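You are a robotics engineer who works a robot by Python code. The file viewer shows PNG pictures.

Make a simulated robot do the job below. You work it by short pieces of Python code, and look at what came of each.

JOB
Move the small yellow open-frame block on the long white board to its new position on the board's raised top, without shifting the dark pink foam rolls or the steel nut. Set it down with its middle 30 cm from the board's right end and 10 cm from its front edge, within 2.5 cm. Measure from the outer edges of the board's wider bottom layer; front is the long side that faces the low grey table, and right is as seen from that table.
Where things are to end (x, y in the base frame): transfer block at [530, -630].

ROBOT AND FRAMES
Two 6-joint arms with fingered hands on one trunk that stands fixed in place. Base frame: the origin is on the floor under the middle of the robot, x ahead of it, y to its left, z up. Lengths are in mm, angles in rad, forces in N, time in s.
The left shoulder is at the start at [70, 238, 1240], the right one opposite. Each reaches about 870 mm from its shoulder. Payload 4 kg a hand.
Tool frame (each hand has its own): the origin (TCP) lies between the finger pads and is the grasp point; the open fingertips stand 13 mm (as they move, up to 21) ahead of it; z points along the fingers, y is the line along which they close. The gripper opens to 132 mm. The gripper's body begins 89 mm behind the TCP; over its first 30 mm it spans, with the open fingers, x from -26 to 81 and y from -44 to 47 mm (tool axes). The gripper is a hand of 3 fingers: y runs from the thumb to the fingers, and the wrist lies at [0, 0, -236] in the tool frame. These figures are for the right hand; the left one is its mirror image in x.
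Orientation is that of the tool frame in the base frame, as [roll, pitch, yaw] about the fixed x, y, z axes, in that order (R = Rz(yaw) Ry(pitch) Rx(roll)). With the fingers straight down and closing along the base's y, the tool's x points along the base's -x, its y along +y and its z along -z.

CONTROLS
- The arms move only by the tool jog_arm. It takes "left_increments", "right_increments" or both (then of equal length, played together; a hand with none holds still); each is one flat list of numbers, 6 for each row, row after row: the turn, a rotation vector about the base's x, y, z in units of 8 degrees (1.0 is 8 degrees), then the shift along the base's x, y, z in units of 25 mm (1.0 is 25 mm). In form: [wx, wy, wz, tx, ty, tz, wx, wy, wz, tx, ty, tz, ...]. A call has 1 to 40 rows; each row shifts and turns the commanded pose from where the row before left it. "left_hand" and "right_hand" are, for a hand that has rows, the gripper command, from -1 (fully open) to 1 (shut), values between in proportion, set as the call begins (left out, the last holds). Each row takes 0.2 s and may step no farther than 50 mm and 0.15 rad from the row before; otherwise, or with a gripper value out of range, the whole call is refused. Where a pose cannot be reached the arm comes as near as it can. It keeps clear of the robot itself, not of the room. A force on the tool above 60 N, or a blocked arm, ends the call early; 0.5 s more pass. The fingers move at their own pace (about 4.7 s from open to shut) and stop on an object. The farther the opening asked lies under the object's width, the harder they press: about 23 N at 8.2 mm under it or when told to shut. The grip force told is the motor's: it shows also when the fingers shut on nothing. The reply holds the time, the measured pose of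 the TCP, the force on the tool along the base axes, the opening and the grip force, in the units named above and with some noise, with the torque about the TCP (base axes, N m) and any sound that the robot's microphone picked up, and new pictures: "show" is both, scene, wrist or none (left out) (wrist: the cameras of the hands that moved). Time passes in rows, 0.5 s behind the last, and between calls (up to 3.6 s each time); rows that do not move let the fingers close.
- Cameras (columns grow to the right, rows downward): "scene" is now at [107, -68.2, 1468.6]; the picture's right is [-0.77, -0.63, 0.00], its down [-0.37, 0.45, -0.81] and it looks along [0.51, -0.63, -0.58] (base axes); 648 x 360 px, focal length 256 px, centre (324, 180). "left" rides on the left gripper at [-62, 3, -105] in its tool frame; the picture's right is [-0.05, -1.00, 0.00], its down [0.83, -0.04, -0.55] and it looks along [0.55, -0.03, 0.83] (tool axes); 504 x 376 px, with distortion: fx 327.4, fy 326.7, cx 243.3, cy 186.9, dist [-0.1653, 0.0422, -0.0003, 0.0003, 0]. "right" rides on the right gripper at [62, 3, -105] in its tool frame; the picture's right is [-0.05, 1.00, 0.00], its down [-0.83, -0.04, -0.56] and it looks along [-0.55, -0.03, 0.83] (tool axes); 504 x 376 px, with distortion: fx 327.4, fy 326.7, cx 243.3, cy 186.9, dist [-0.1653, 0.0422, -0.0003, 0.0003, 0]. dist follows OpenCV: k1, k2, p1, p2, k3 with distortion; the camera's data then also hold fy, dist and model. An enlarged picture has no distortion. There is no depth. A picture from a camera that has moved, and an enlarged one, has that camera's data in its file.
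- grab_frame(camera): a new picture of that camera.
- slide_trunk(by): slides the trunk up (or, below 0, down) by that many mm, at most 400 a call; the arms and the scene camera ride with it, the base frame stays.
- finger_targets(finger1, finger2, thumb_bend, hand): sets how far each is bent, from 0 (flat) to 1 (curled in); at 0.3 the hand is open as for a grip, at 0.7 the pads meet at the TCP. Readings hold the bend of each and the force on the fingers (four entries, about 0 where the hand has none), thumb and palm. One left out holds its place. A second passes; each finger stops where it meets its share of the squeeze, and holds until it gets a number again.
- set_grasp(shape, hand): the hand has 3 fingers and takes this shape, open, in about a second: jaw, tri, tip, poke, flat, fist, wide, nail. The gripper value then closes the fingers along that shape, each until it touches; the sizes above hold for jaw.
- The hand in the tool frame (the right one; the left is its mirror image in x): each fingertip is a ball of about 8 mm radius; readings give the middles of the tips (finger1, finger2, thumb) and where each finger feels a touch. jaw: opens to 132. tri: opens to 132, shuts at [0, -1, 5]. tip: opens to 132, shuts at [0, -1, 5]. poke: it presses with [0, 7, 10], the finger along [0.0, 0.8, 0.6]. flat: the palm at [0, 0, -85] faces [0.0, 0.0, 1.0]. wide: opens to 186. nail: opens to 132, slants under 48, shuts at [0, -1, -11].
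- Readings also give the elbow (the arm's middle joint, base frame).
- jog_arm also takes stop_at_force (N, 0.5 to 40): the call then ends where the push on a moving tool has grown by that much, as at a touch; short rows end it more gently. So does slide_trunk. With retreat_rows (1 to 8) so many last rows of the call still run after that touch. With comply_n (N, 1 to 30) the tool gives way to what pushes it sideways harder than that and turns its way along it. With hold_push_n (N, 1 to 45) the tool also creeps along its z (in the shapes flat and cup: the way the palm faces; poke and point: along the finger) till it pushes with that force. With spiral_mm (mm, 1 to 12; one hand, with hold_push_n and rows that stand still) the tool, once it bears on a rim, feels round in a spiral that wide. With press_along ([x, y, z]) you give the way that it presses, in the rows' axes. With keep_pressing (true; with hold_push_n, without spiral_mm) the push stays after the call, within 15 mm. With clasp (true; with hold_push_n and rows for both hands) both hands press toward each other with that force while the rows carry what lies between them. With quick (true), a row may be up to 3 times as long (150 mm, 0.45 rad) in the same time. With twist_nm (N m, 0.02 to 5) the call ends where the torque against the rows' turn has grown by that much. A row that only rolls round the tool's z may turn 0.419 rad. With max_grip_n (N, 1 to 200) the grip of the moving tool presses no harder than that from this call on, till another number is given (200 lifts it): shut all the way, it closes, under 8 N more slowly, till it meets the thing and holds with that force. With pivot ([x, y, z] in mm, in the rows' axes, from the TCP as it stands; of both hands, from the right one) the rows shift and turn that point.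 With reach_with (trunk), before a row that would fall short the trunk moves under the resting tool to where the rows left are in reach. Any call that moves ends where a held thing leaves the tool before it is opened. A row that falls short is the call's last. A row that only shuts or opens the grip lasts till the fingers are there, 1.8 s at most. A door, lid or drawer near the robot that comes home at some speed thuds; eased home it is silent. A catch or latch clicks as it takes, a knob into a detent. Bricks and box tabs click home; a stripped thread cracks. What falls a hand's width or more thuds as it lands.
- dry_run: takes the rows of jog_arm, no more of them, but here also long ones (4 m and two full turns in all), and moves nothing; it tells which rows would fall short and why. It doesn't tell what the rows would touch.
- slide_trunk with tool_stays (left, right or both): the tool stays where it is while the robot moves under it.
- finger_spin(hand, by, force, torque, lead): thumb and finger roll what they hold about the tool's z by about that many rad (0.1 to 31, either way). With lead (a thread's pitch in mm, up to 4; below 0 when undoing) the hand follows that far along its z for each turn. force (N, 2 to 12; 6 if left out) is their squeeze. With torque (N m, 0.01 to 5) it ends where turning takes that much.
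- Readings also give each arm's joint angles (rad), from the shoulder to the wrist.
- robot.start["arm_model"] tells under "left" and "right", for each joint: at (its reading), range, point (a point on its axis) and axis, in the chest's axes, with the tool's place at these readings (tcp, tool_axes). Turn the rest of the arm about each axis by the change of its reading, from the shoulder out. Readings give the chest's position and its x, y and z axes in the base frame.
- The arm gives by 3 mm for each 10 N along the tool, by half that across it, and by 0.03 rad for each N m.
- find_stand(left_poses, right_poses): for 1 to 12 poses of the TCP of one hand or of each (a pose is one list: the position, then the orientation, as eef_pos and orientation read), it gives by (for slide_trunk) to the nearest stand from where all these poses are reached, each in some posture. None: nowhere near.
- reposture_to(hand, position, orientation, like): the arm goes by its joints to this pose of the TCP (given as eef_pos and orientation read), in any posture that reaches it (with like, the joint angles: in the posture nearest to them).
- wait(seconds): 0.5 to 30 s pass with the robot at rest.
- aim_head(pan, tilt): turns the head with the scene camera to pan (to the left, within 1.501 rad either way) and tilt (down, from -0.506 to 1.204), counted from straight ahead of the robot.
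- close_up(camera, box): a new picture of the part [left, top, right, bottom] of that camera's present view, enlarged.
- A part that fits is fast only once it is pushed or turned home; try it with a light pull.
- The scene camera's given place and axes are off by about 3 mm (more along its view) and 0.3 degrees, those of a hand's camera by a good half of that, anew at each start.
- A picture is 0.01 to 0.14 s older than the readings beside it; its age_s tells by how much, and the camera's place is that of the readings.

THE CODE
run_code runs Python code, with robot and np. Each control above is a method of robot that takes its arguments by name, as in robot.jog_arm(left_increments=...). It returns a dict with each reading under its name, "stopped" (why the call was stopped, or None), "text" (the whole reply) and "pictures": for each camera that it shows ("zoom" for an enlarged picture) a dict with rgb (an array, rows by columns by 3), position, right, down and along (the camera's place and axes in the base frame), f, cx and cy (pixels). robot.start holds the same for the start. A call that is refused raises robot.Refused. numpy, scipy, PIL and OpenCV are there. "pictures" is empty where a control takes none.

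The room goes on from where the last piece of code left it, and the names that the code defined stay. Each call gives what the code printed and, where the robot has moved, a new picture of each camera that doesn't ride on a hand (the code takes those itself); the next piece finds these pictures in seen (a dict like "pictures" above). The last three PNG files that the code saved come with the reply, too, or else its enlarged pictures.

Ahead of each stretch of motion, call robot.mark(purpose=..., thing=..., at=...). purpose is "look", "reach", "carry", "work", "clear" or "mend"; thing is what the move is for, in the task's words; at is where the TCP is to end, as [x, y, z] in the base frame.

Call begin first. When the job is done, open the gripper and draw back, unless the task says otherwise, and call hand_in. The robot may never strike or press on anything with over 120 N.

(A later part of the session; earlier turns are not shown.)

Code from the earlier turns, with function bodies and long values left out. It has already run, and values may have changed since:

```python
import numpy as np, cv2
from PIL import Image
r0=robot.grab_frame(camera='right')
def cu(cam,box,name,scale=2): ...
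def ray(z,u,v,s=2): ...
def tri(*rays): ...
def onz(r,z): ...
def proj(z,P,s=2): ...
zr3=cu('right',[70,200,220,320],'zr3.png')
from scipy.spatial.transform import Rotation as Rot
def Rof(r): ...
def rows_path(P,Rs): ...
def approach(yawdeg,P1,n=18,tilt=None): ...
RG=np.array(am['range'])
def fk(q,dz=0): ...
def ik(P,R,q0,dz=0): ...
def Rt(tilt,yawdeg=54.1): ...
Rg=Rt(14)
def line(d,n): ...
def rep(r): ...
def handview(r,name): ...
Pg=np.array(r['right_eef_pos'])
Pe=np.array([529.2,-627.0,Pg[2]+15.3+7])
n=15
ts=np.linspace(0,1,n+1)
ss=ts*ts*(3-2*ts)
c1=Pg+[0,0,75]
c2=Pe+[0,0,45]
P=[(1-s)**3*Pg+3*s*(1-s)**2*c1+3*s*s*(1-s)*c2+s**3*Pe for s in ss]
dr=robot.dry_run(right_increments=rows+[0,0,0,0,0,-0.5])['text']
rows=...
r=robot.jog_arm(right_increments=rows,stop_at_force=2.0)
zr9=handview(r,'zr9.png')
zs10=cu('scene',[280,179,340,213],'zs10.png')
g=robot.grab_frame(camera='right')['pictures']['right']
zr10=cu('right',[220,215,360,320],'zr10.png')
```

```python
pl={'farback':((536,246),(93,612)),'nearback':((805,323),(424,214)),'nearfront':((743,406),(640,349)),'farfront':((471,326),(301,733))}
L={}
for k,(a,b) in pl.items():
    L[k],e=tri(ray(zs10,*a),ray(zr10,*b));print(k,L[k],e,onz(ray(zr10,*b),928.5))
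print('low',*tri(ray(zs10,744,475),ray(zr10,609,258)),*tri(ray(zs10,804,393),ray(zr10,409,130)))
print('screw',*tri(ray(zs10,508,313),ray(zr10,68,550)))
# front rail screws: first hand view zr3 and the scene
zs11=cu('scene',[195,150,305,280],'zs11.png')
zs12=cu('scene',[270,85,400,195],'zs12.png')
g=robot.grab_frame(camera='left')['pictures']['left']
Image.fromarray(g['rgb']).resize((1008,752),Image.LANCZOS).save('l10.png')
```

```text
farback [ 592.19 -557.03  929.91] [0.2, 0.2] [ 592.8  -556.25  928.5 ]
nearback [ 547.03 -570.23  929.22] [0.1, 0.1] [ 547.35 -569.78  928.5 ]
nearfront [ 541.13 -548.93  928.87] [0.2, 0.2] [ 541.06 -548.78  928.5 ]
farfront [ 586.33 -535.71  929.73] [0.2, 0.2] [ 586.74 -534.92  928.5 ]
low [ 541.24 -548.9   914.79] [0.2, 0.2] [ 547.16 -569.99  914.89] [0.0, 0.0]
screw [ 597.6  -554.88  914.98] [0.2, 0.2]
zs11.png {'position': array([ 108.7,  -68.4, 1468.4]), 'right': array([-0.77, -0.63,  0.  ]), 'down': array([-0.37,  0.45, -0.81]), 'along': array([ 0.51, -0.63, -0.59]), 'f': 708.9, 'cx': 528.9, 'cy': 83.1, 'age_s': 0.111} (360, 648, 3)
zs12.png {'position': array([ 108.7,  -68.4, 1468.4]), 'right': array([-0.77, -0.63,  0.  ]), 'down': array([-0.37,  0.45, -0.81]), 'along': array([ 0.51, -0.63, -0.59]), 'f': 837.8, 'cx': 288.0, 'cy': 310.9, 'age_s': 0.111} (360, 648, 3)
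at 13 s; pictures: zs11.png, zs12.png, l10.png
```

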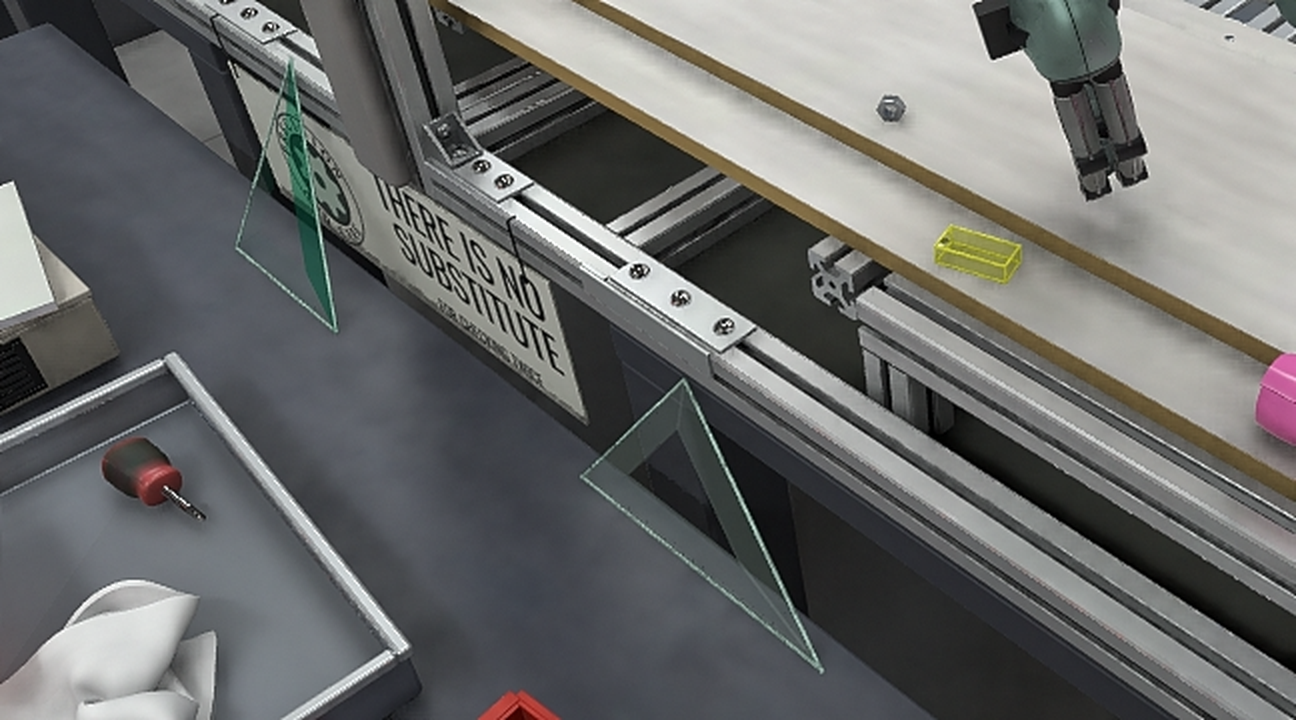

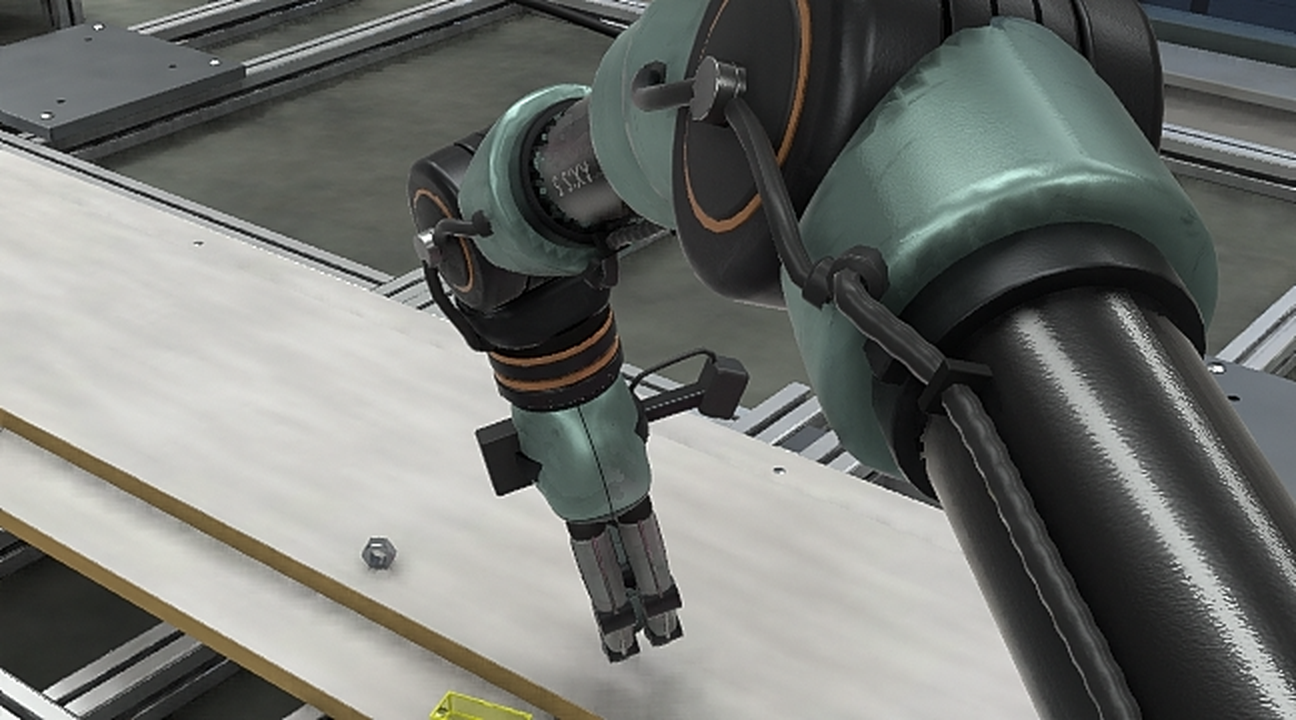

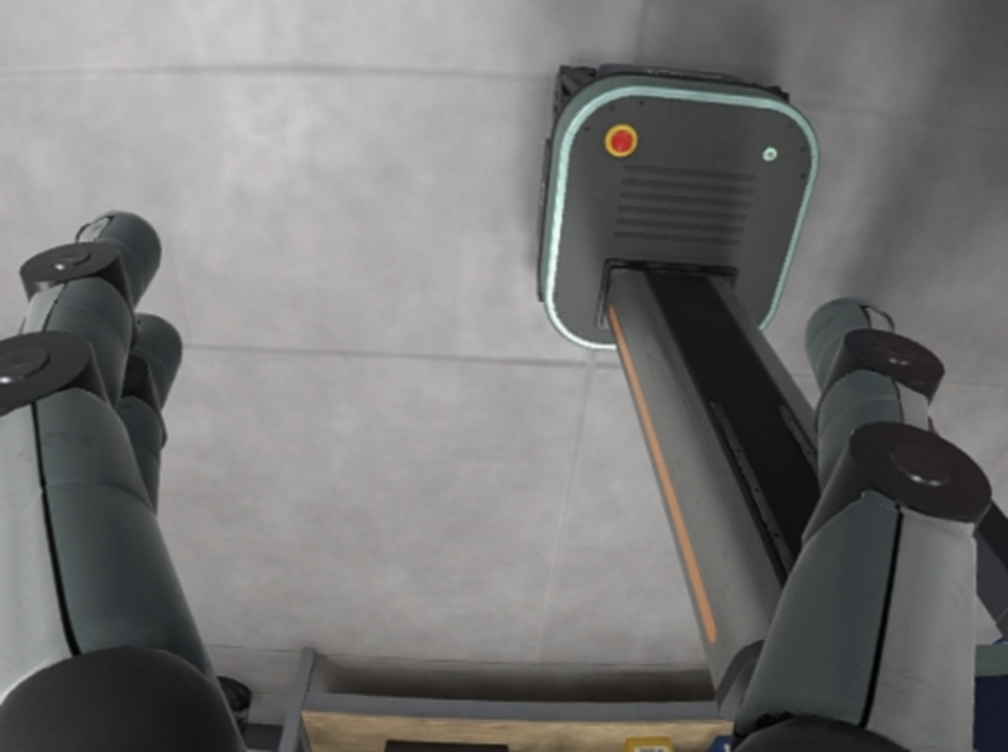

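```python
for a,b in [((724,326),(930,313)),((681,298),(943,399)),((639,271),(955,479))]: print('rail screw',*tri(ray(zs11,*a),ray(zr3,*b)))
def rayd(z,u,v):
    K=np.array([[z['f'],0,z['cx']],[0,z['fy'],z['cy']],[0,0,1]])
    x,y=cv2.undistortPoints(np.array([[[u,v]]],float),K,z['dist'])[0,0]
    d=z['along']+z['right']*x+z['down']*y;return np.array(z['position']),d/np.linalg.norm(d)
h0=r0['pictures']['right']
print('triangle apex',*tri(ray(zs11,685,380),rayd(h0,223,246)))
print('triangle base',*tri(ray(zs11,581,477),rayd(h0,250,238)),*tri(ray(zs11,821,671),rayd(h0,245,152)))
print('post foot',onz(ray(zs11,425,190),900),onz(ray(zs11,370,170),900))
Rn=Rof(r).as_matrix();Pn=np.array(r['right_eef_pos'])
def intool(z,u,v,y=0):
    o,d=ray(z,u,v);o=Rn.T@(o-Pn);d=Rn.T@d;return o+d*(y-o[1])/d[1]
for nm,uv in dict(box1=(475,433),box2=(498,496),box3=(535,483),cam=(748,372),cam2=(735,419),fl1=(497,385),fl2=(621,360),w1=(408,180),palm=(545,495)).items():
    print(nm,intool(zs12,*uv),intool(zs12,*uv,y=15),intool(zs12,*uv,y=-15))
def Rplace(az,el):
    a=np.radians(az);e=np.radians(el)
    z=np.array([np.cos(a)*np.cos(e),np.sin(a)*np.cos(e),-np.sin(e)]);x=np.array([np.cos(a)*np.sin(e),np.sin(a)*np.sin(e),np.cos(e)])
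    return Rot.from_matrix(np.c_[x,np.cross(z,x),z])
qn=np.array(r['right_joint angles'])
def allik(P,R,dz=0):
    rng=np.random.default_rng(0);S=[]
    for i in range(25):
        q0=rng.uniform(RG[:,0],RG[:,1]);q,e=ik(np.array(P,float),R,q0,dz)
        q=(q+np.pi)%(2*np.pi)-np.pi
        if e<0.5 and np.all(q>=RG[:,0]-1e-3) and np.all(q<=RG[:,1]+1e-3) and not any(np.abs(q-s).max()<.02 for s in S): S.append(q)
    return S
for dz in (0,-100):
  for tl in (0,-10):
    print('pick',dz,tl,ik(np.array([566.7,-553,929.]),Rt(tl,16.2),qn,dz))
  for az in (-90,-75,-60):
    print('place',dz,az,[(q,fk(q,dz)[2][3]) for q in allik([528,-623,962],Rplace(az,10),dz)])
```

```text
rail screw [ 714.97 -465.64  839.7 ] [0.7, 0.7]
rail screw [ 758.92 -465.4   839.83] [0.7, 0.7]
rail screw [ 804.42 -465.44  838.92] [0.8, 0.8]
triangle apex [ 748.48 -449.44  782.42] [0.6, 0.6]
triangle base [ 811.33 -389.51  691.73] [1.3, 1.3] [ 562.44 -390.42  689.36] [1.0, 1.0]
post foot [ 917.36 -388.79  900.  ] [ 967.12 -377.4   900.  ]
box1 [ -44.81    0.   -135.37] [ -45.56   15.   -144.39] [ -44.06  -15.   -126.35]
box2 [-43.77   0.   -98.48] [ -44.54   15.   -108.32] [-43.   -15.   -88.63]
box3 [-25.08   0.   -98.37] [ -26.28   15.   -108.21] [-23.89 -15.   -88.52]
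cam [  87.09    0.   -116.93] [  83.37   15.   -126.37] [  90.8  -15.  -107.5]
cam2 [ 76.28  -0.   -94.37] [  72.81   15.   -104.31] [ 79.75 -15.   -84.43]
fl1 [ -28.48    0.   -155.33] [ -29.59   15.   -163.9 ] [ -27.36  -15.   -146.76]
fl2 [  29.62    0.   -146.06] [  27.2    15.   -154.84] [  32.04  -15.   -137.29]
w1 [ -38.45    0.   -260.86] [ -39.35   15.   -267.05] [ -37.56  -15.   -254.66]
palm [-22.19   0.   -89.99] [ -23.45   15.   -100.03] [-20.93 -15.   -79.95]
pick 0 0 (array([-1.16,  2.5 , -0.  ,  0.95, -0.29,  0.98,  0.85]), np.float64(2.0885712541245836e-12))
pick 0 -10 (array([-1.03,  2.39, -0.  ,  1.14, -0.32,  0.77,  0.81]), np.float64(4.503156000087417e-13))
place 0 -90 [(array([ 0.4 ,  0.37,  0.  ,  1.33, -1.04, -1.51,  2.96]), array([ 214.56, -352.17,  976.99])), (array([ 0.4 ,  0.37,  0.  ,  1.33,  2.1 ,  1.51, -0.18]), array([ 214.53, -352.26,  977.01]))]
place 0 -75 [(array([ 0.19,  0.48,  0.  ,  1.58, -0.86, -1.36,  2.9 ]), array([ 153.19, -385.44,  967.48])), (array([ 0.19,  0.48,  0.  ,  1.58,  2.28,  1.36, -0.24]), array([ 153.17, -385.54,  967.53]))]
place 0 -60 [(array([-0.02,  0.68,  0.  ,  1.74,  2.49,  1.19, -0.2 ]), array([  95.43, -437.02,  990.04])), (array([-0.02,  0.68,  0.  ,  1.74, -0.65, -1.19,  2.94]), array([  95.43, -436.93,  989.97]))]
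pick -100 0 (array([-0.93,  2.49,  0.  ,  0.98, -0.41,  1.15,  0.91]), np.float64(5.22382405253188e-13))
pick -100 -10 (array([-0.78,  2.37, -0.  ,  1.17, -0.47,  0.96,  0.92]), np.float64(1.8532200238581057e-11))
place -100 -90 [(array([ 0.48,  0.43,  0.  ,  1.52, -0.98, -1.62,  2.71]), array([ 230.49, -371.12,  895.85])), (array([ 0.48,  0.43,  0.  ,  1.52,  2.16,  1.62, -0.43]), array([ 230.47, -371.21,  895.88]))]
place -100 -75 [(array([-0.94,  2.55,  0.  ,  1.76,  0.83, -1.4 , -2.06]), array([ 302.95, -415.61, 1273.1 ])), (array([-0.94,  2.55,  0.  ,  1.76, -2.31,  1.4 ,  1.08]), array([ 302.91, -415.68, 1273.08])), (array([ 0.27,  0.59,  0.  ,  1.76, -0.72, -1.52,  2.69]), array([ 171.25, -415.58,  892.82])), (array([ 0.27,  0.59,  0.  ,  1.76,  2.42,  1.52, -0.45]), array([ 171.22, -415.67,  892.88]))]
place -100 -60 [(array([ 0.04,  0.89,  0.  ,  1.93,  2.74,  1.39, -0.3 ]), array([ 107.8 , -485.52,  940.08])), (array([-0.8 ,  2.25,  0.  ,  1.93, -2.77,  1.42,  0.97]), array([ 236.54, -485.52, 1259.24])), (array([-0.8 ,  2.25,  0.  ,  1.93,  0.37, -1.42, -2.18]), array([ 236.55, -485.5 , 1259.26])), (array([ 0.04,  0.89,  0.  ,  1.93, -0.41, -1.39,  2.84]), array([ 107.8 , -485.45,  940.  ]))]
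at 13 s; pictures: none, as the robot has not moved
```

```python
for zz in (929,930,931): print('step edge',zz,onz(ray(zr10,0,246),zz),onz(ray(zr10,343,1),zz),onz(ray(zs10,381,0),zz),onz(ray(zs10,1295,470),zz))
print('step foot',onz(ray(zs10,252,0),915),onz(ray(zs10,1295,547),915),'front',onz(ray(zs10,0,172),915),onz(ray(zs10,963,718),915),onz(ray(zr10,225,745),915),onz(ray(zr10,832,367),915))
Rn=Rof(r).as_matrix();Pn=np.array(r['right_eef_pos'])
def tool_ray(z,u,v):   # rays of the same crop, in tool frame
    o,d=ray(zr9,u,v);return Rn.T@(o-Pn),Rn.T@d
def onx(rr,x): o,d=rr;return o+d*(x-o[0])/d[0]
for x in (9,11,13):
    print(x,'thumb knuckle at 35:',onx(tool_ray(0,12,462),x),onx(tool_ray(0,121,462),x),' at 10:',onx(tool_ray(0,148,455),x),onx(tool_ray(0,27,480),x),onx(tool_ray(0,272,440),x))
print('thumb ball at 35',onx(tool_ray(0,274,445),0),onx(tool_ray(0,165,336),0),onx(tool_ray(0,70,410),0))
zt1=cu('right',[40,90,270,262],'zt1.png')
zt2=cu('scene',[305,150,365,190],'zt2.png')
```

```text
step edge 929 [ 575.52 -588.82  929.  ] [ 540.98 -588.81  929.  ] [ 659.94 -591.04  929.  ] [ 466.17 -590.81  929.  ]
step edge 930 [ 575.07 -589.22  930.  ] [ 540.75 -589.21  930.  ] [ 658.92 -590.07  930.  ] [ 465.51 -589.84  930.  ]
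step edge 931 [ 574.61 -589.62  931.  ] [ 540.51 -589.61  931.  ] [ 657.89 -589.1   931.  ] [ 464.85 -588.87  931.  ]
step foot [ 691.72 -590.25  915.  ] [ 464.69 -589.71  915.  ] front [ 688.99 -528.24  915.  ] [ 480.07 -527.71  915.  ] [ 600.44 -528.15  915.  ] [ 531.92 -527.74  915.  ]
9 thumb knuckle at 35: [  9.   -32.17 -12.83] [  9.   -23.83 -13.6 ]  at 10: [  9.   -21.98 -12.75] [  9.   -30.33 -15.56] [  9.   -12.89 -11.39]
11 thumb knuckle at 35: [ 11.   -30.76 -16.33] [ 11.   -22.74 -17.07]  at 10: [ 11.   -20.96 -16.26] [ 11.   -28.99 -18.96] [ 11.   -12.21 -14.95]
13 thumb knuckle at 35: [ 13.   -29.35 -19.83] [ 13.   -21.65 -20.55]  at 10: [ 13.   -19.94 -19.77] [ 13.   -27.66 -22.36] [ 13.   -11.54 -18.51]
thumb ball at 35 [  0.   -15.65   3.72] [  0.   -29.36  26.98] [  0.   -35.54  12.07]
zt1.png {'position': array([ 505.4, -650.9, 1082.9]), 'right': array([-0.78,  0.63, -0.01]), 'down': array([0.59, 0.74, 0.34]), 'along': array([ 0.22,  0.26, -0.94]), 'f': 659.8, 'cx': 447.2, 'cy': 212.4, 'age_s': 0.087} (376, 504, 3)
zt2.png {'position': array([ 108.7,  -68.4, 1468.4]), 'right': array([-0.77, -0.63,  0.  ]), 'down': array([-0.37,  0.45, -0.81]), 'along': array([ 0.51, -0.63, -0.59]), 'f': 2304.0, 'cx': 225.0, 'cy': 270.0, 'age_s': 0.111} (360, 648, 3)
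at 13 s; pictures: zt1.png, zt2.png
```

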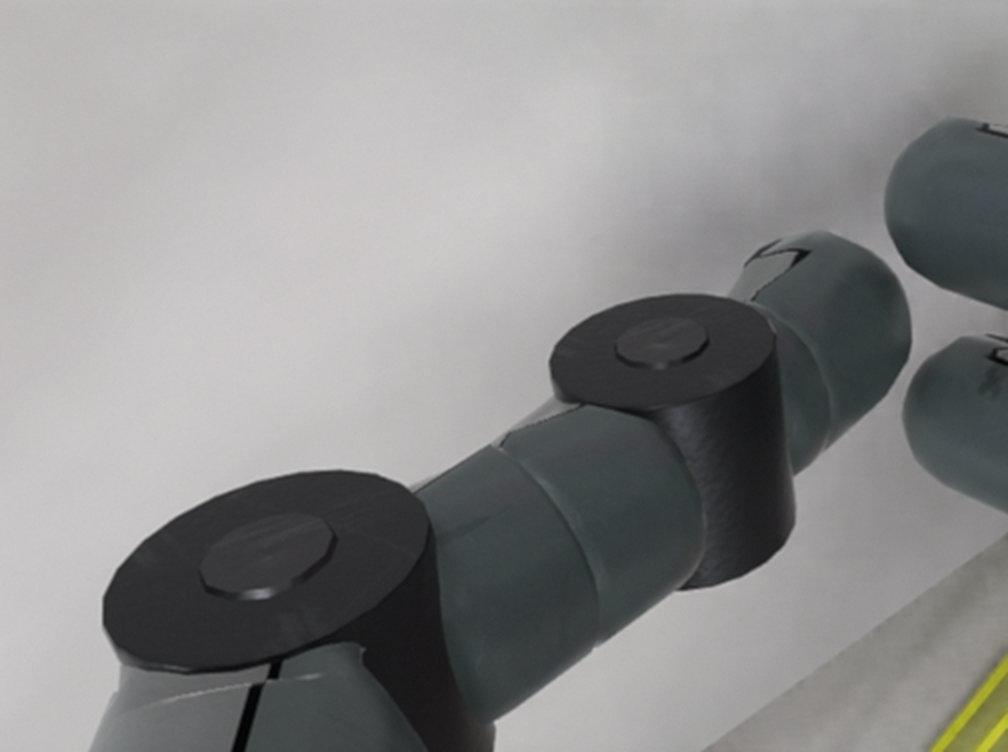

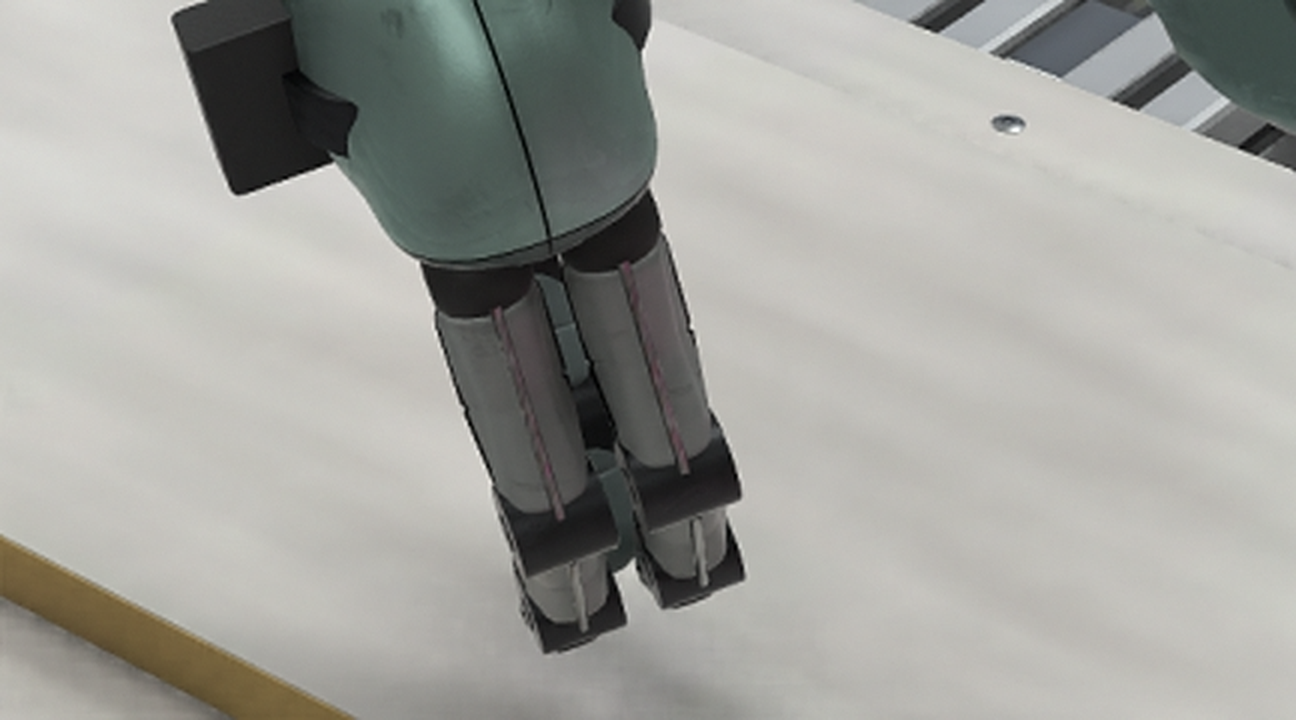

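```python
Lc=np.mean(list(L.values()),0);ax=(L['farback']+L['farfront']-L['nearback']-L['nearfront'])/2
ang=np.degrees(np.arctan2(ax[1],ax[0]));u=-np.array([np.cos(np.radians(ang)),np.sin(np.radians(ang)),0]);print(Lc,ang,np.linalg.norm(ax))
Rp=Rt(-4.5,ang);zp=Rp.as_matrix()[:,2]
Gp=np.array([Lc[0],Lc[1],915+9.2])+6*u-5.5*zp;print(Gp,zp)
for dz in (0,-60,-100,-140):
    qp,e=ik(Gp,Rp,qn,dz);ql,e=ik(Gp+[0,0,60],Rp,qp,dz);print('dz',dz,'now',ik(Pn,Rof(r),qn,dz)[0],'pick',qp)
    for az in (-50,-60,-65,-70):
        Rq=Rplace(az,5.5);Pq=np.array([527,-623,975.]);dv=(Rq*Rp.inv()).as_rotvec();q=ql;qs=[]
        for s in np.linspace(0,1,21):
            q,e=ik((Gp+[0,0,60])*(1-s)+Pq*s+[0,0,25*np.sin(np.pi*s)],Rot.from_rotvec(dv*s)*Rp,q,dz);qs.append(q)
        qs=np.array(qs);m=np.minimum(qs-RG[:,0],RG[:,1]-qs).min(0)
        print('  az',az,'end',q,'margin',m,'step',np.abs(np.diff(qs,axis=0)).max().round(2),round(e,1),np.degrees(np.linalg.norm(dv)).round())
```

```text
[ 566.67 -552.97  929.43] 16.29688806008343 47.07674303901629
[ 560.5  -554.78  929.68] [ 0.08  0.02 -1.  ]
dz 0 now [-1.13  2.46  0.    0.87 -0.58  1.13  0.27] pick [-1.07  2.43  0.    1.07 -0.33  0.87  0.85]
  az -50 end [-1.16  2.3   0.    1.8  -3.04  1.45  1.27] margin [-0.01 -0.   -0.    0.69 -0.18  0.55  1.58] step 0.14 0.0 134.0
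  az -60 end [-1.21  2.48 -0.    1.74 -2.72  1.46  1.33] margin [-0.06 -0.06 -0.    0.77  0.15  0.55  1.61] step 0.13 0.0 128.0
  az -65 end [-1.24  2.55  0.    1.7  -2.56  1.45  1.33] margin [-0.08 -0.09 -0.    0.82  0.3   0.56  1.64] step 0.12 0.0 125.0
  az -70 end [-1.26  2.61  0.    1.64 -2.41  1.43  1.32] margin [-0.11 -0.12 -0.    0.87  0.45  0.58  1.67] step 0.11 0.0 122.0
dz -60 now [-1.    2.46  0.    0.88 -0.63  1.23  0.27] pick [-0.92  2.42 -0.    1.11 -0.43  0.98  0.9 ]
  az -50 end [-0.88  2.09  0.    1.93 -3.14  1.43  0.98] margin [ 0.27  0.01 -0.    0.58 -0.28  0.58  1.74] step 0.17 0.0 134.0
  az -60 end [-0.98  2.35  0.    1.87 -2.78  1.48  1.14] margin [ 0.17 -0.04 -0.    0.65  0.08  0.52  1.75] step 0.14 0.0 128.0
  az -65 end [-1.02  2.45  0.    1.82 -2.62  1.48  1.18] margin [ 0.13 -0.07 -0.    0.69  0.24  0.53  1.77] step 0.13 0.0 125.0
  az -70 end [-1.05  2.53  0.    1.77 -2.46  1.47  1.2 ] margin [ 0.1  -0.09 -0.    0.75  0.4   0.54  1.78] step 0.12 0.0 122.0
dz -100 now [-0.93  2.47 -0.    0.86 -0.65  1.31  0.25] pick [-0.84  2.42  0.    1.1  -0.46  1.06  0.92]
  az -50 end [-0.65  1.9   0.    1.99 -3.19  1.39  0.71] margin [ 0.41  0.   -0.    0.52 -0.33  0.6   1.85] step 0.19 0.0 134.0
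  az -60 end [-0.82  2.26  0.    1.93 -2.82  1.49  0.99] margin [ 0.33 -0.04 -0.    0.58  0.04  0.52  1.86] step 0.16 0.0 128.0
  az -65 end [-0.87  2.38 -0.    1.89 -2.65  1.5   1.06] margin [ 0.28 -0.07 -0.    0.63  0.21  0.51  1.86] step 0.14 0.0 125.0
  az -70 end [-0.92  2.48 -0.    1.83 -2.49  1.49  1.09] margin [ 0.24 -0.09 -0.    0.68  0.37  0.52  1.87] step 0.13 0.0 122.0
dz -140 now [-0.88  2.48 -0.    0.81 -0.65  1.4   0.23] pick [-0.77  2.43 -0.    1.08 -0.48  1.14  0.93]
  az -50 end [-0.33  1.57  0.    2.04 -3.26  1.35  0.28] margin [ 0.45 -0.02 -0.    0.47 -0.4   0.6   1.96] step 0.34 2.5 134.0
  az -60 end [-0.66  2.17  0.    1.98 -2.84  1.49  0.83] margin [ 0.45 -0.06 -0.    0.53  0.03  0.52  1.96] step 0.17 0.0 128.0
  az -65 end [-0.73  2.32 -0.    1.94 -2.66  1.5   0.93] margin [ 0.43 -0.08 -0.    0.58  0.2   0.5   1.96] step 0.16 0.0 125.0
  az -70 end [-0.78  2.43  0.    1.88 -2.5   1.5   0.98] margin [ 0.37 -0.1  -0.    0.63  0.36  0.51  1.97] step 0.14 0.0 122.0
at 13 s; pictures: none, as the robot has not moved
```

```python
robot.mark(purpose='mend',thing='small yellow open-frame block',at=[float(x) for x in Gp])
r=robot.slide_trunk(by=-70,tool_stays='right');rep(r)
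Pn=np.array(r['right_eef_pos']);Rc=Rof(r)
Pe=Gp+[0,0,19]
n=10
ts=np.linspace(0,1,n+1); ss=ts*ts*(3-2*ts)
c1=np.array([Pe[0],Pe[1],972.])
P=[(1-s)**2*Pn+2*s*(1-s)*c1+s*s*Pe for s in ss]
dv=(Rp*Rc.inv()).as_rotvec()
rows=rows_path(P,[Rot.from_rotvec(dv*s)*Rc for s in ss])
dr=robot.dry_run(right_increments=rows+[0,0,0,0,0,-0.8])['text'];print(dr)
if 'every row' in dr and r['stopped'] is None:
    r=robot.jog_arm(right_increments=rows,right_hand=0.545);rep(r)
    zr13=handview(r,'zr13.png')
    zs13=cu('scene',[270,150,360,200],'zs13.png')
```

```text
stopped None
time: 14.8
right_eef_pos: [528.1, -626.2, 966.3]
right_orientation: [3.141, -0.244, -2.196]
right_wrist_force: [-0.3, -0.8, 0.3]
right_wrist_torque: [0.01, -0.04, 0.02]
right_width: 0.0
right_gripper_force: 2.7
right_shape: jaw
right_bend: [0.71, 0.71, 0.7]
right_finger forces: [0.0, 0.0, 0.1, 0.0, 0.0, 0.1]
right_fingertips: [[12.7, 4.3, 4.5], [-12.1, 5.0, 5.2], [-0.2, -5.1, 3.0]]
right_joint angles: [-0.958, 2.456, 0.0, 0.904, -0.654, 1.25, 0.278]
right_elbow: [289.5, -442.6, 1288.0]
trunk travel left (down, up): [-616.0, 324.0]
chest position: [1.7, -1.2, 1170.7]
chest axes: [[1.0, 0.0, -0.0022], [0.0, 1.0, 0.0003], [0.0022, -0.0003, 1.0]]
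head pan, tilt: [-0.885, 0.623]
every row is in reach
right fingertips at the last pose, as now bent (base frame): [[549.0, -553.0, 922.0], [572.0, -546.0, 924.0], [563.0, -559.0, 925.0]]
stopped None
time: 17.2
right_eef_pos: [562.0, -554.1, 948.7]
right_orientation: [-3.14, 0.076, -2.861]
right_wrist_force: [0.1, -1.2, 0.4]
right_wrist_torque: [0.03, -0.02, -0.01]
right_width: 29.4
right_gripper_force: 0.0
right_shape: jaw
right_bend: [0.61, 0.61, 0.61]
right_finger forces: [0.1, 0.0, 0.0, 0.0, 0.0, 0.0]
right_fingertips: [[12.1, 23.1, 5.0], [-12.1, 22.9, 4.8], [0.4, -23.5, 4.4]]
right_joint angles: [-0.846, 2.419, 0.0, 1.117, -0.466, 1.033, 0.935]
right_elbow: [269.5, -451.3, 1309.4]
right joints allow a turn about the tool's z of: [2.094, -3.84]
trunk travel left (down, up): [-616.0, 324.0]
chest position: [1.5, -1.0, 1171.0]
chest axes: [[1.0, 0.0, -0.0021], [0.0, 1.0, 0.0001], [0.0021, -0.0001, 1.0]]
head pan, tilt: [-0.885, 0.623]
zs13.png {'position': array([ 108.4,  -68.1, 1398.2]), 'right': array([-0.77, -0.63,  0.  ]), 'down': array([-0.37,  0.45, -0.81]), 'along': array([ 0.51, -0.63, -0.58]), 'f': 1843.2, 'cx': 388.8, 'cy': 216.0, 'age_s': 0.102} (360, 648, 3)
at 17 s; pictures: scene, zr13.png, zs13.png
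```

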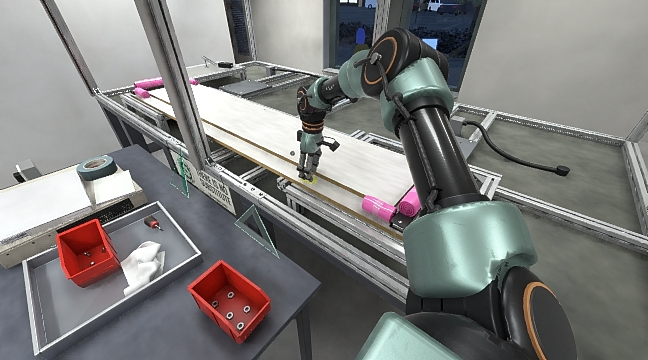

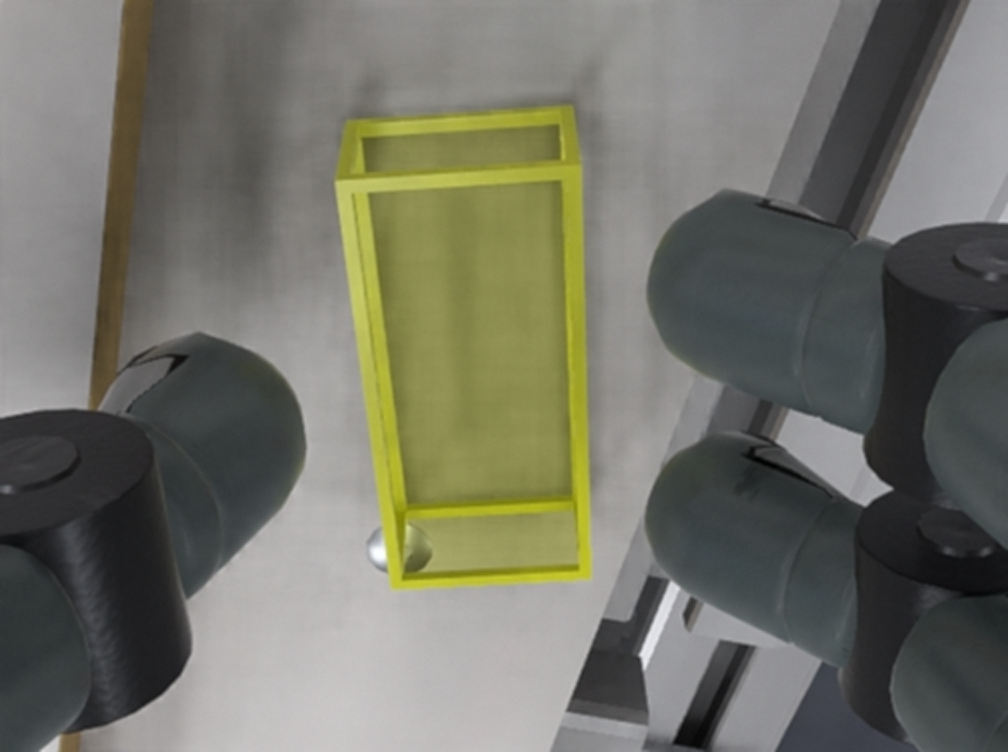

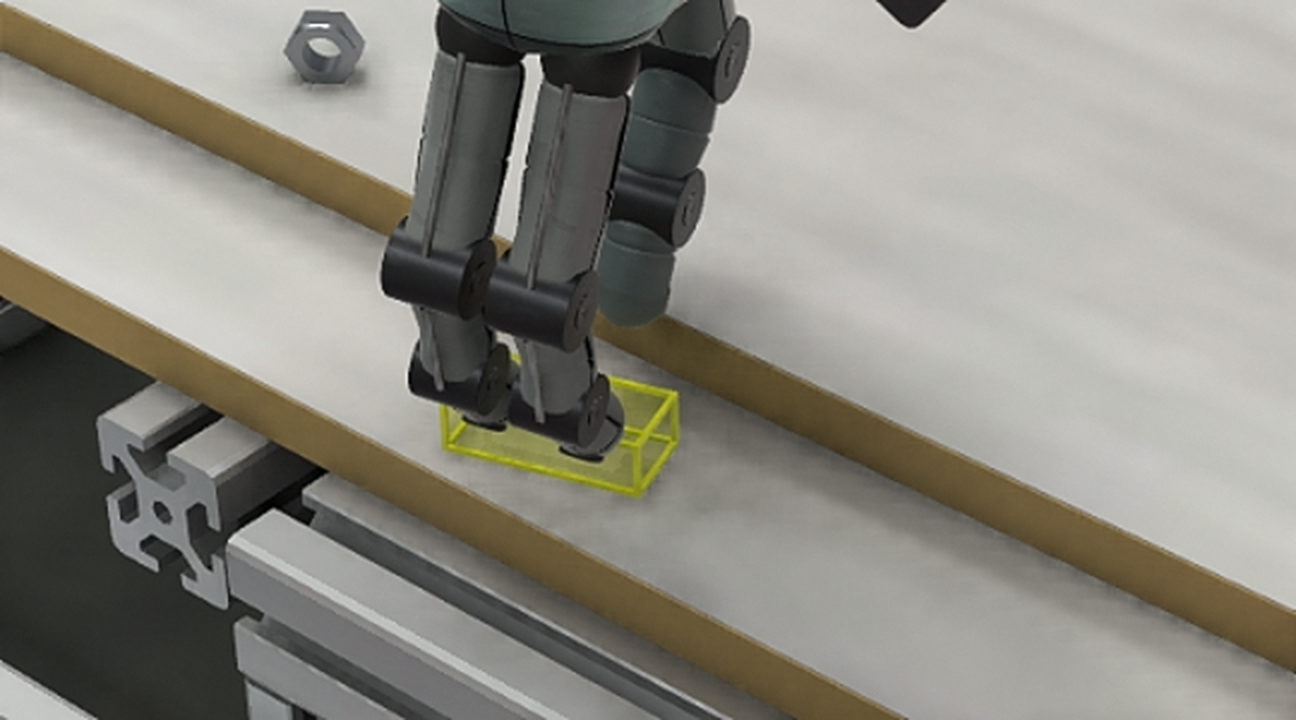

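```python
Rn=Rof(r).as_matrix();Pn=np.array(r['right_eef_pos'])
def pnp(z,obj,uv,s=2):
    K=np.array([[z['f'],0,z['cx']],[0,z['f'],z['cy']],[0,0,1]])
    uv=(np.array(uv,float)+.5)/s-.5
    ok,rv,tv=cv2.solvePnP(np.array(obj,float),uv,K,None,flags=cv2.SOLVEPNP_SQPNP)
    rv,tv=cv2.solvePnPRefineLM(np.array(obj,float),uv,K,None,rv,tv)
    e=np.abs(cv2.projectPoints(np.array(obj,float),rv,tv,K,None)[0][:,0]-uv).max()
    C=np.c_[z['right'],z['down'],z['along']]
    return z['position']+C@tv[:,0],C@cv2.Rodrigues(rv)[0],e
# block axes: x along length (tool x), y closing, z down
a,b,c=24,11,7
o=[(a,-b,-c),(a,b,-c),(-a,b,-c),(-a,-b,-c),(a,-b,c),(a,b,c)]
X,RB,e=pnp(zr13,o,[(335,181),(582,164),(592,578),(391,590),(346,120),(573,105)])
print(X,RB,e,'tool',Rn.T@(X-Pn),Rn.T@(zr13['position']-Pn))
print([onz(ray(zr13,*uv),929) for uv in [(335,181),(582,164),(592,578),(391,590)]])
print('step',onz(ray(zr13,124,0),930),onz(ray(zr13,90,400),930),onz(ray(zr13,153,0),915),onz(ray(zr13,120,365),915))
# the earlier held picture, as a check of the camera's offset
o7=[(-11,-7,-24),(11,-7,-24),(11,7,-24),(-11,7,-24),(11,-7,24),(11,7,24)]
X7,R7,e=pnp(zr13,o7,[(398,621),(380,349),(567,342),(574,611),(406,252),(538,247)])
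print(Rn.T@(X7+R7@[0,0,-9]-Pn),Rn.T@R7,e)
X8,R8,e=pnp(zr13,o7,[(394,619),(378,348),(564,341),(568,613),(409,253),(540,248)])
print(Rn.T@(X8+R8@[0,0,-9]-Pn),Rn.T@R8,e)
```

```text
[ 568.23 -551.3   920.84] [[-0.96 -0.29 -0.  ]
 [-0.29  0.96 -0.  ]
 [ 0.   -0.   -1.  ]] 0.35222677802084945 tool [-4.63  1.01 28.29] [  62.36    4.35 -105.55]
[array([ 548.07, -568.86,  929.  ]), array([ 541.63, -547.94,  929.  ]), array([ 586.89, -534.12,  929.  ]), array([ 593.42, -554.99,  929.  ])]
step [ 536.03 -588.19  930.  ] [ 575.4  -588.36  930.  ] [ 540.82 -587.99  915.  ] [ 580.5  -587.91  915.  ]
[0.66 1.47 4.15] [[ 0.97 -0.01 -0.24]
 [ 0.01  1.   -0.02]
 [ 0.24  0.01  0.97]] 0.737097798639752
[0.59 1.32 4.28] [[ 0.97 -0.02 -0.24]
 [ 0.01  1.   -0.01]
 [ 0.24  0.    0.97]] 0.2586073240418614
at 17 s; pictures: none, as the robot has not moved
```

```python
rows=[]
for dz in (3.5,4.5,4.5,3,2,1.2,.8): rows+=[0,0,0,0,0,-dz/25]
r=robot.jog_arm(right_increments=rows,stop_at_force=2.5);rep(r)
zr14=handview(r,'zr14.png')
zs14=cu('scene',[270,150,360,200],'zs14.png')
```

```text
stopped stopped in row 7 (right hand): the force on the tool changed by as much as was asked; the commanded pose now lies on the row's line, as far along as the tool got
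time: 19.5
right_eef_pos: [561.4, -554.5, 929.6]
right_orientation: [-3.14, 0.074, -2.861]
right_wrist_force: [-0.2, -0.2, 0.2]
right_wrist_torque: [-0.01, 0.0, -0.05]
right_width: 29.5
right_gripper_force: 0.0
right_shape: jaw
right_bend: [0.61, 0.61, 0.61]
right_finger forces: [0.5, 0.1, 0.0, 0.0, 0.0, 0.1]
right_fingertips: [[12.1, 23.1, 5.0], [-12.1, 22.9, 4.8], [0.4, -23.5, 4.4]]
right_touch: [[16.3, 21.5, 14.3], -, -]
right_joint angles: [-0.887, 2.417, 0.0, 1.119, -0.45, 0.997, 0.927]
right_elbow: [271.8, -450.1, 1301.8]
right joints allow a turn about the tool's z of: [2.094, -3.84]
trunk travel left (down, up): [-615.0, 325.0]
chest position: [1.5, -1.1, 1171.0]
chest axes: [[1.0, 0.0, -0.002], [0.0, 1.0, 0.0002], [0.002, -0.0002, 1.0]]
head pan, tilt: [-0.885, 0.623]
stopped in row 7 (right hand): the force on the tool changed by as much as was asked; the commanded pose now lies on the row's line, as far along as the tool got
zs14.png {'position': array([ 108.3,  -68.2, 1398.2]), 'right': array([-0.77, -0.63,  0.  ]), 'down': array([-0.37,  0.45, -0.81]), 'along': array([ 0.51, -0.63, -0.58]), 'f': 1843.2, 'cx': 388.8, 'cy': 216.0, 'age_s': 0.092} (360, 648, 3)
at 19 s; pictures: scene, zr14.png, zs14.png
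```

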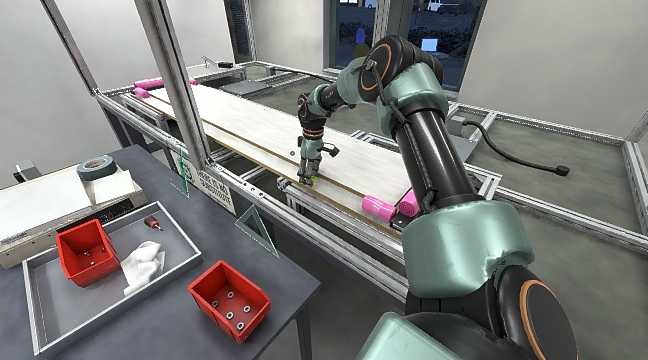

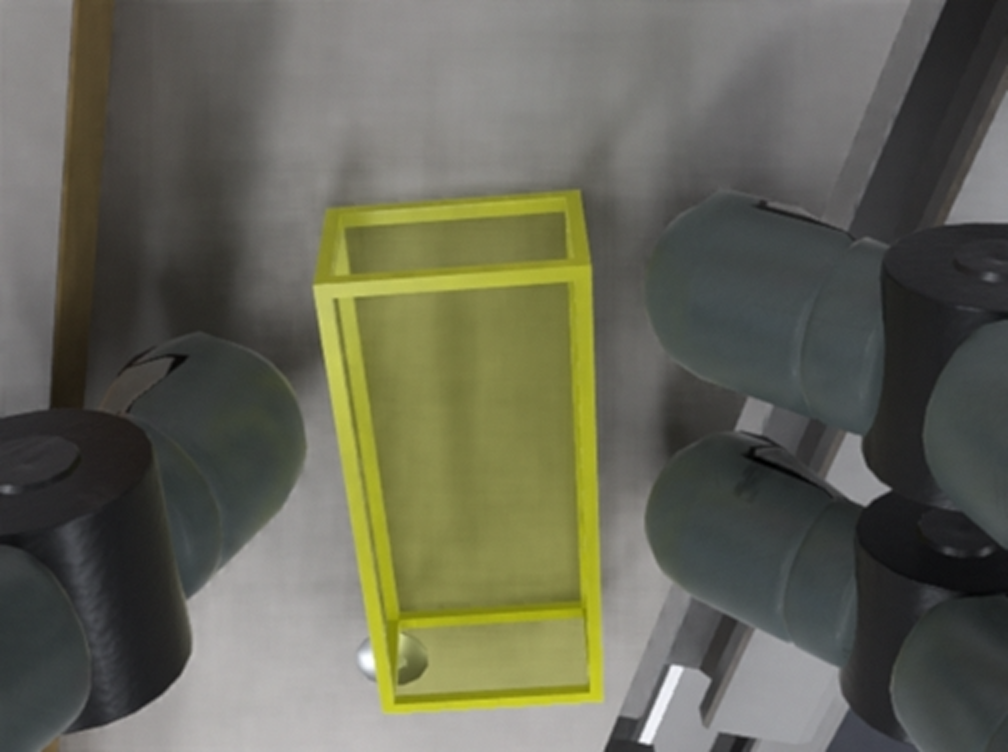

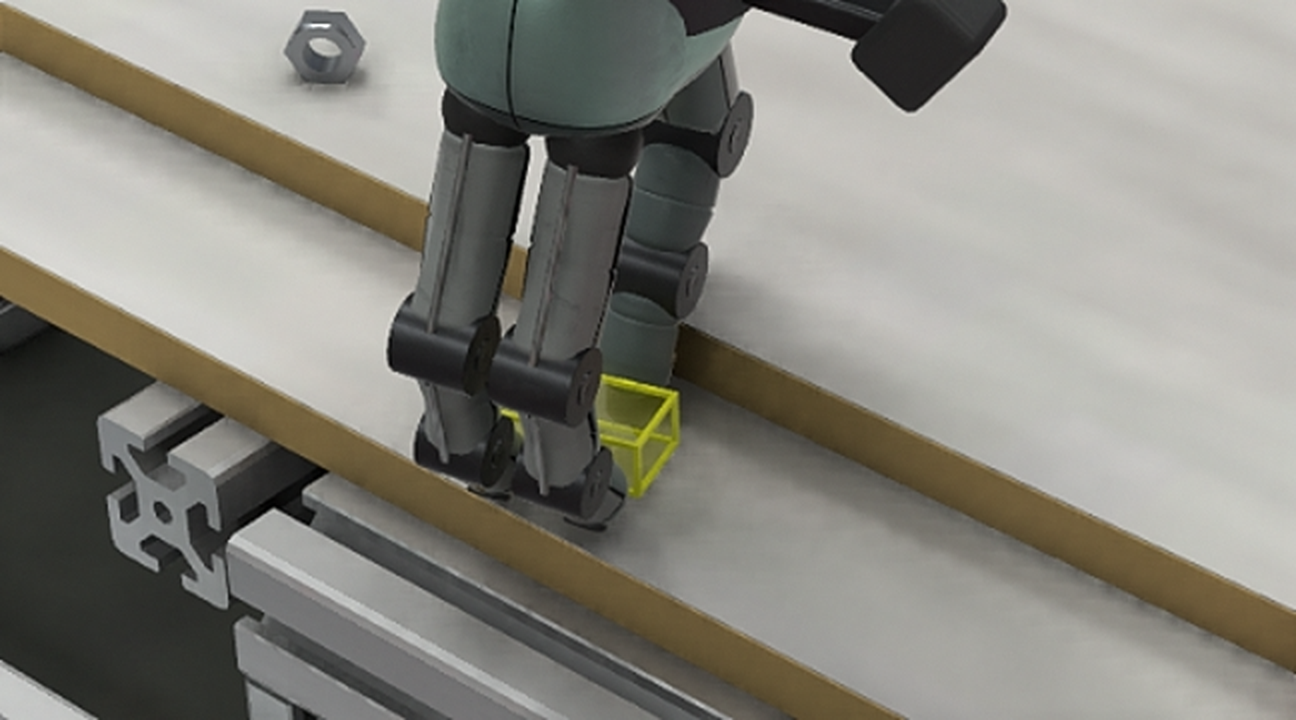

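```python
Rn=Rof(r).as_matrix()
w=Rn[:,1]*3.0/8
d=-0.6*Rn[:,1]+np.array([0,0,-0.7])
rows=[float(x) for x in np.r_[w,d/25]]+[0]*6*6
r=robot.jog_arm(right_increments=rows,right_hand=0.76,max_grip_n=4.5);rep(r)
zr15=handview(r,'zr15.png')
zs15=cu('scene',[270,150,360,200],'zs15.png')
```

```text
stopped None
time: 20.9
right_eef_pos: [560.7, -555.5, 928.5]
right_orientation: [-3.14, 0.026, -2.861]
right_wrist_force: [0.5, 0.3, 0.4]
right_mean force: [0.01, 0.06, 0.29]
right_wrist_torque: [0.01, -0.03, 0.03]
right_width: 19.7
right_gripper_force: 4.7
right_shape: jaw
right_bend: [0.64, 0.64, 0.64]
right_finger forces: [1.7, 2.3, 0.0, 0.0, 3.9, 0.1]
right_fingertips: [[11.1, 17.6, 5.3], [-11.7, 17.8, 4.9], [0.3, -18.5, 3.6]]
right_touch: [[12.1, 11.5, 5.9], [-11.2, 11.3, 4.9], [-0.5, -11.2, 3.7]]
right_joint angles: [-0.93, 2.45, 0.0, 1.063, -0.431, 1.051, 0.923]
right_elbow: [286.6, -440.3, 1293.6]
right joints allow a turn about the tool's z of: [2.094, -3.84]
trunk travel left (down, up): [-615.0, 325.0]
chest position: [1.5, -1.1, 1171.0]
chest axes: [[1.0, 0.0, -0.0021], [0.0, 1.0, 0.0003], [0.0021, -0.0003, 1.0]]
head pan, tilt: [-0.885, 0.623]
zs15.png {'position': array([ 108.4,  -68.3, 1398.2]), 'right': array([-0.77, -0.63,  0.  ]), 'down': array([-0.37,  0.45, -0.81]), 'along': array([ 0.51, -0.63, -0.59]), 'f': 1843.2, 'cx': 388.8, 'cy': 216.0, 'age_s': 0.108} (360, 648, 3)
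at 21 s; pictures: scene, zr15.png, zs15.png
```

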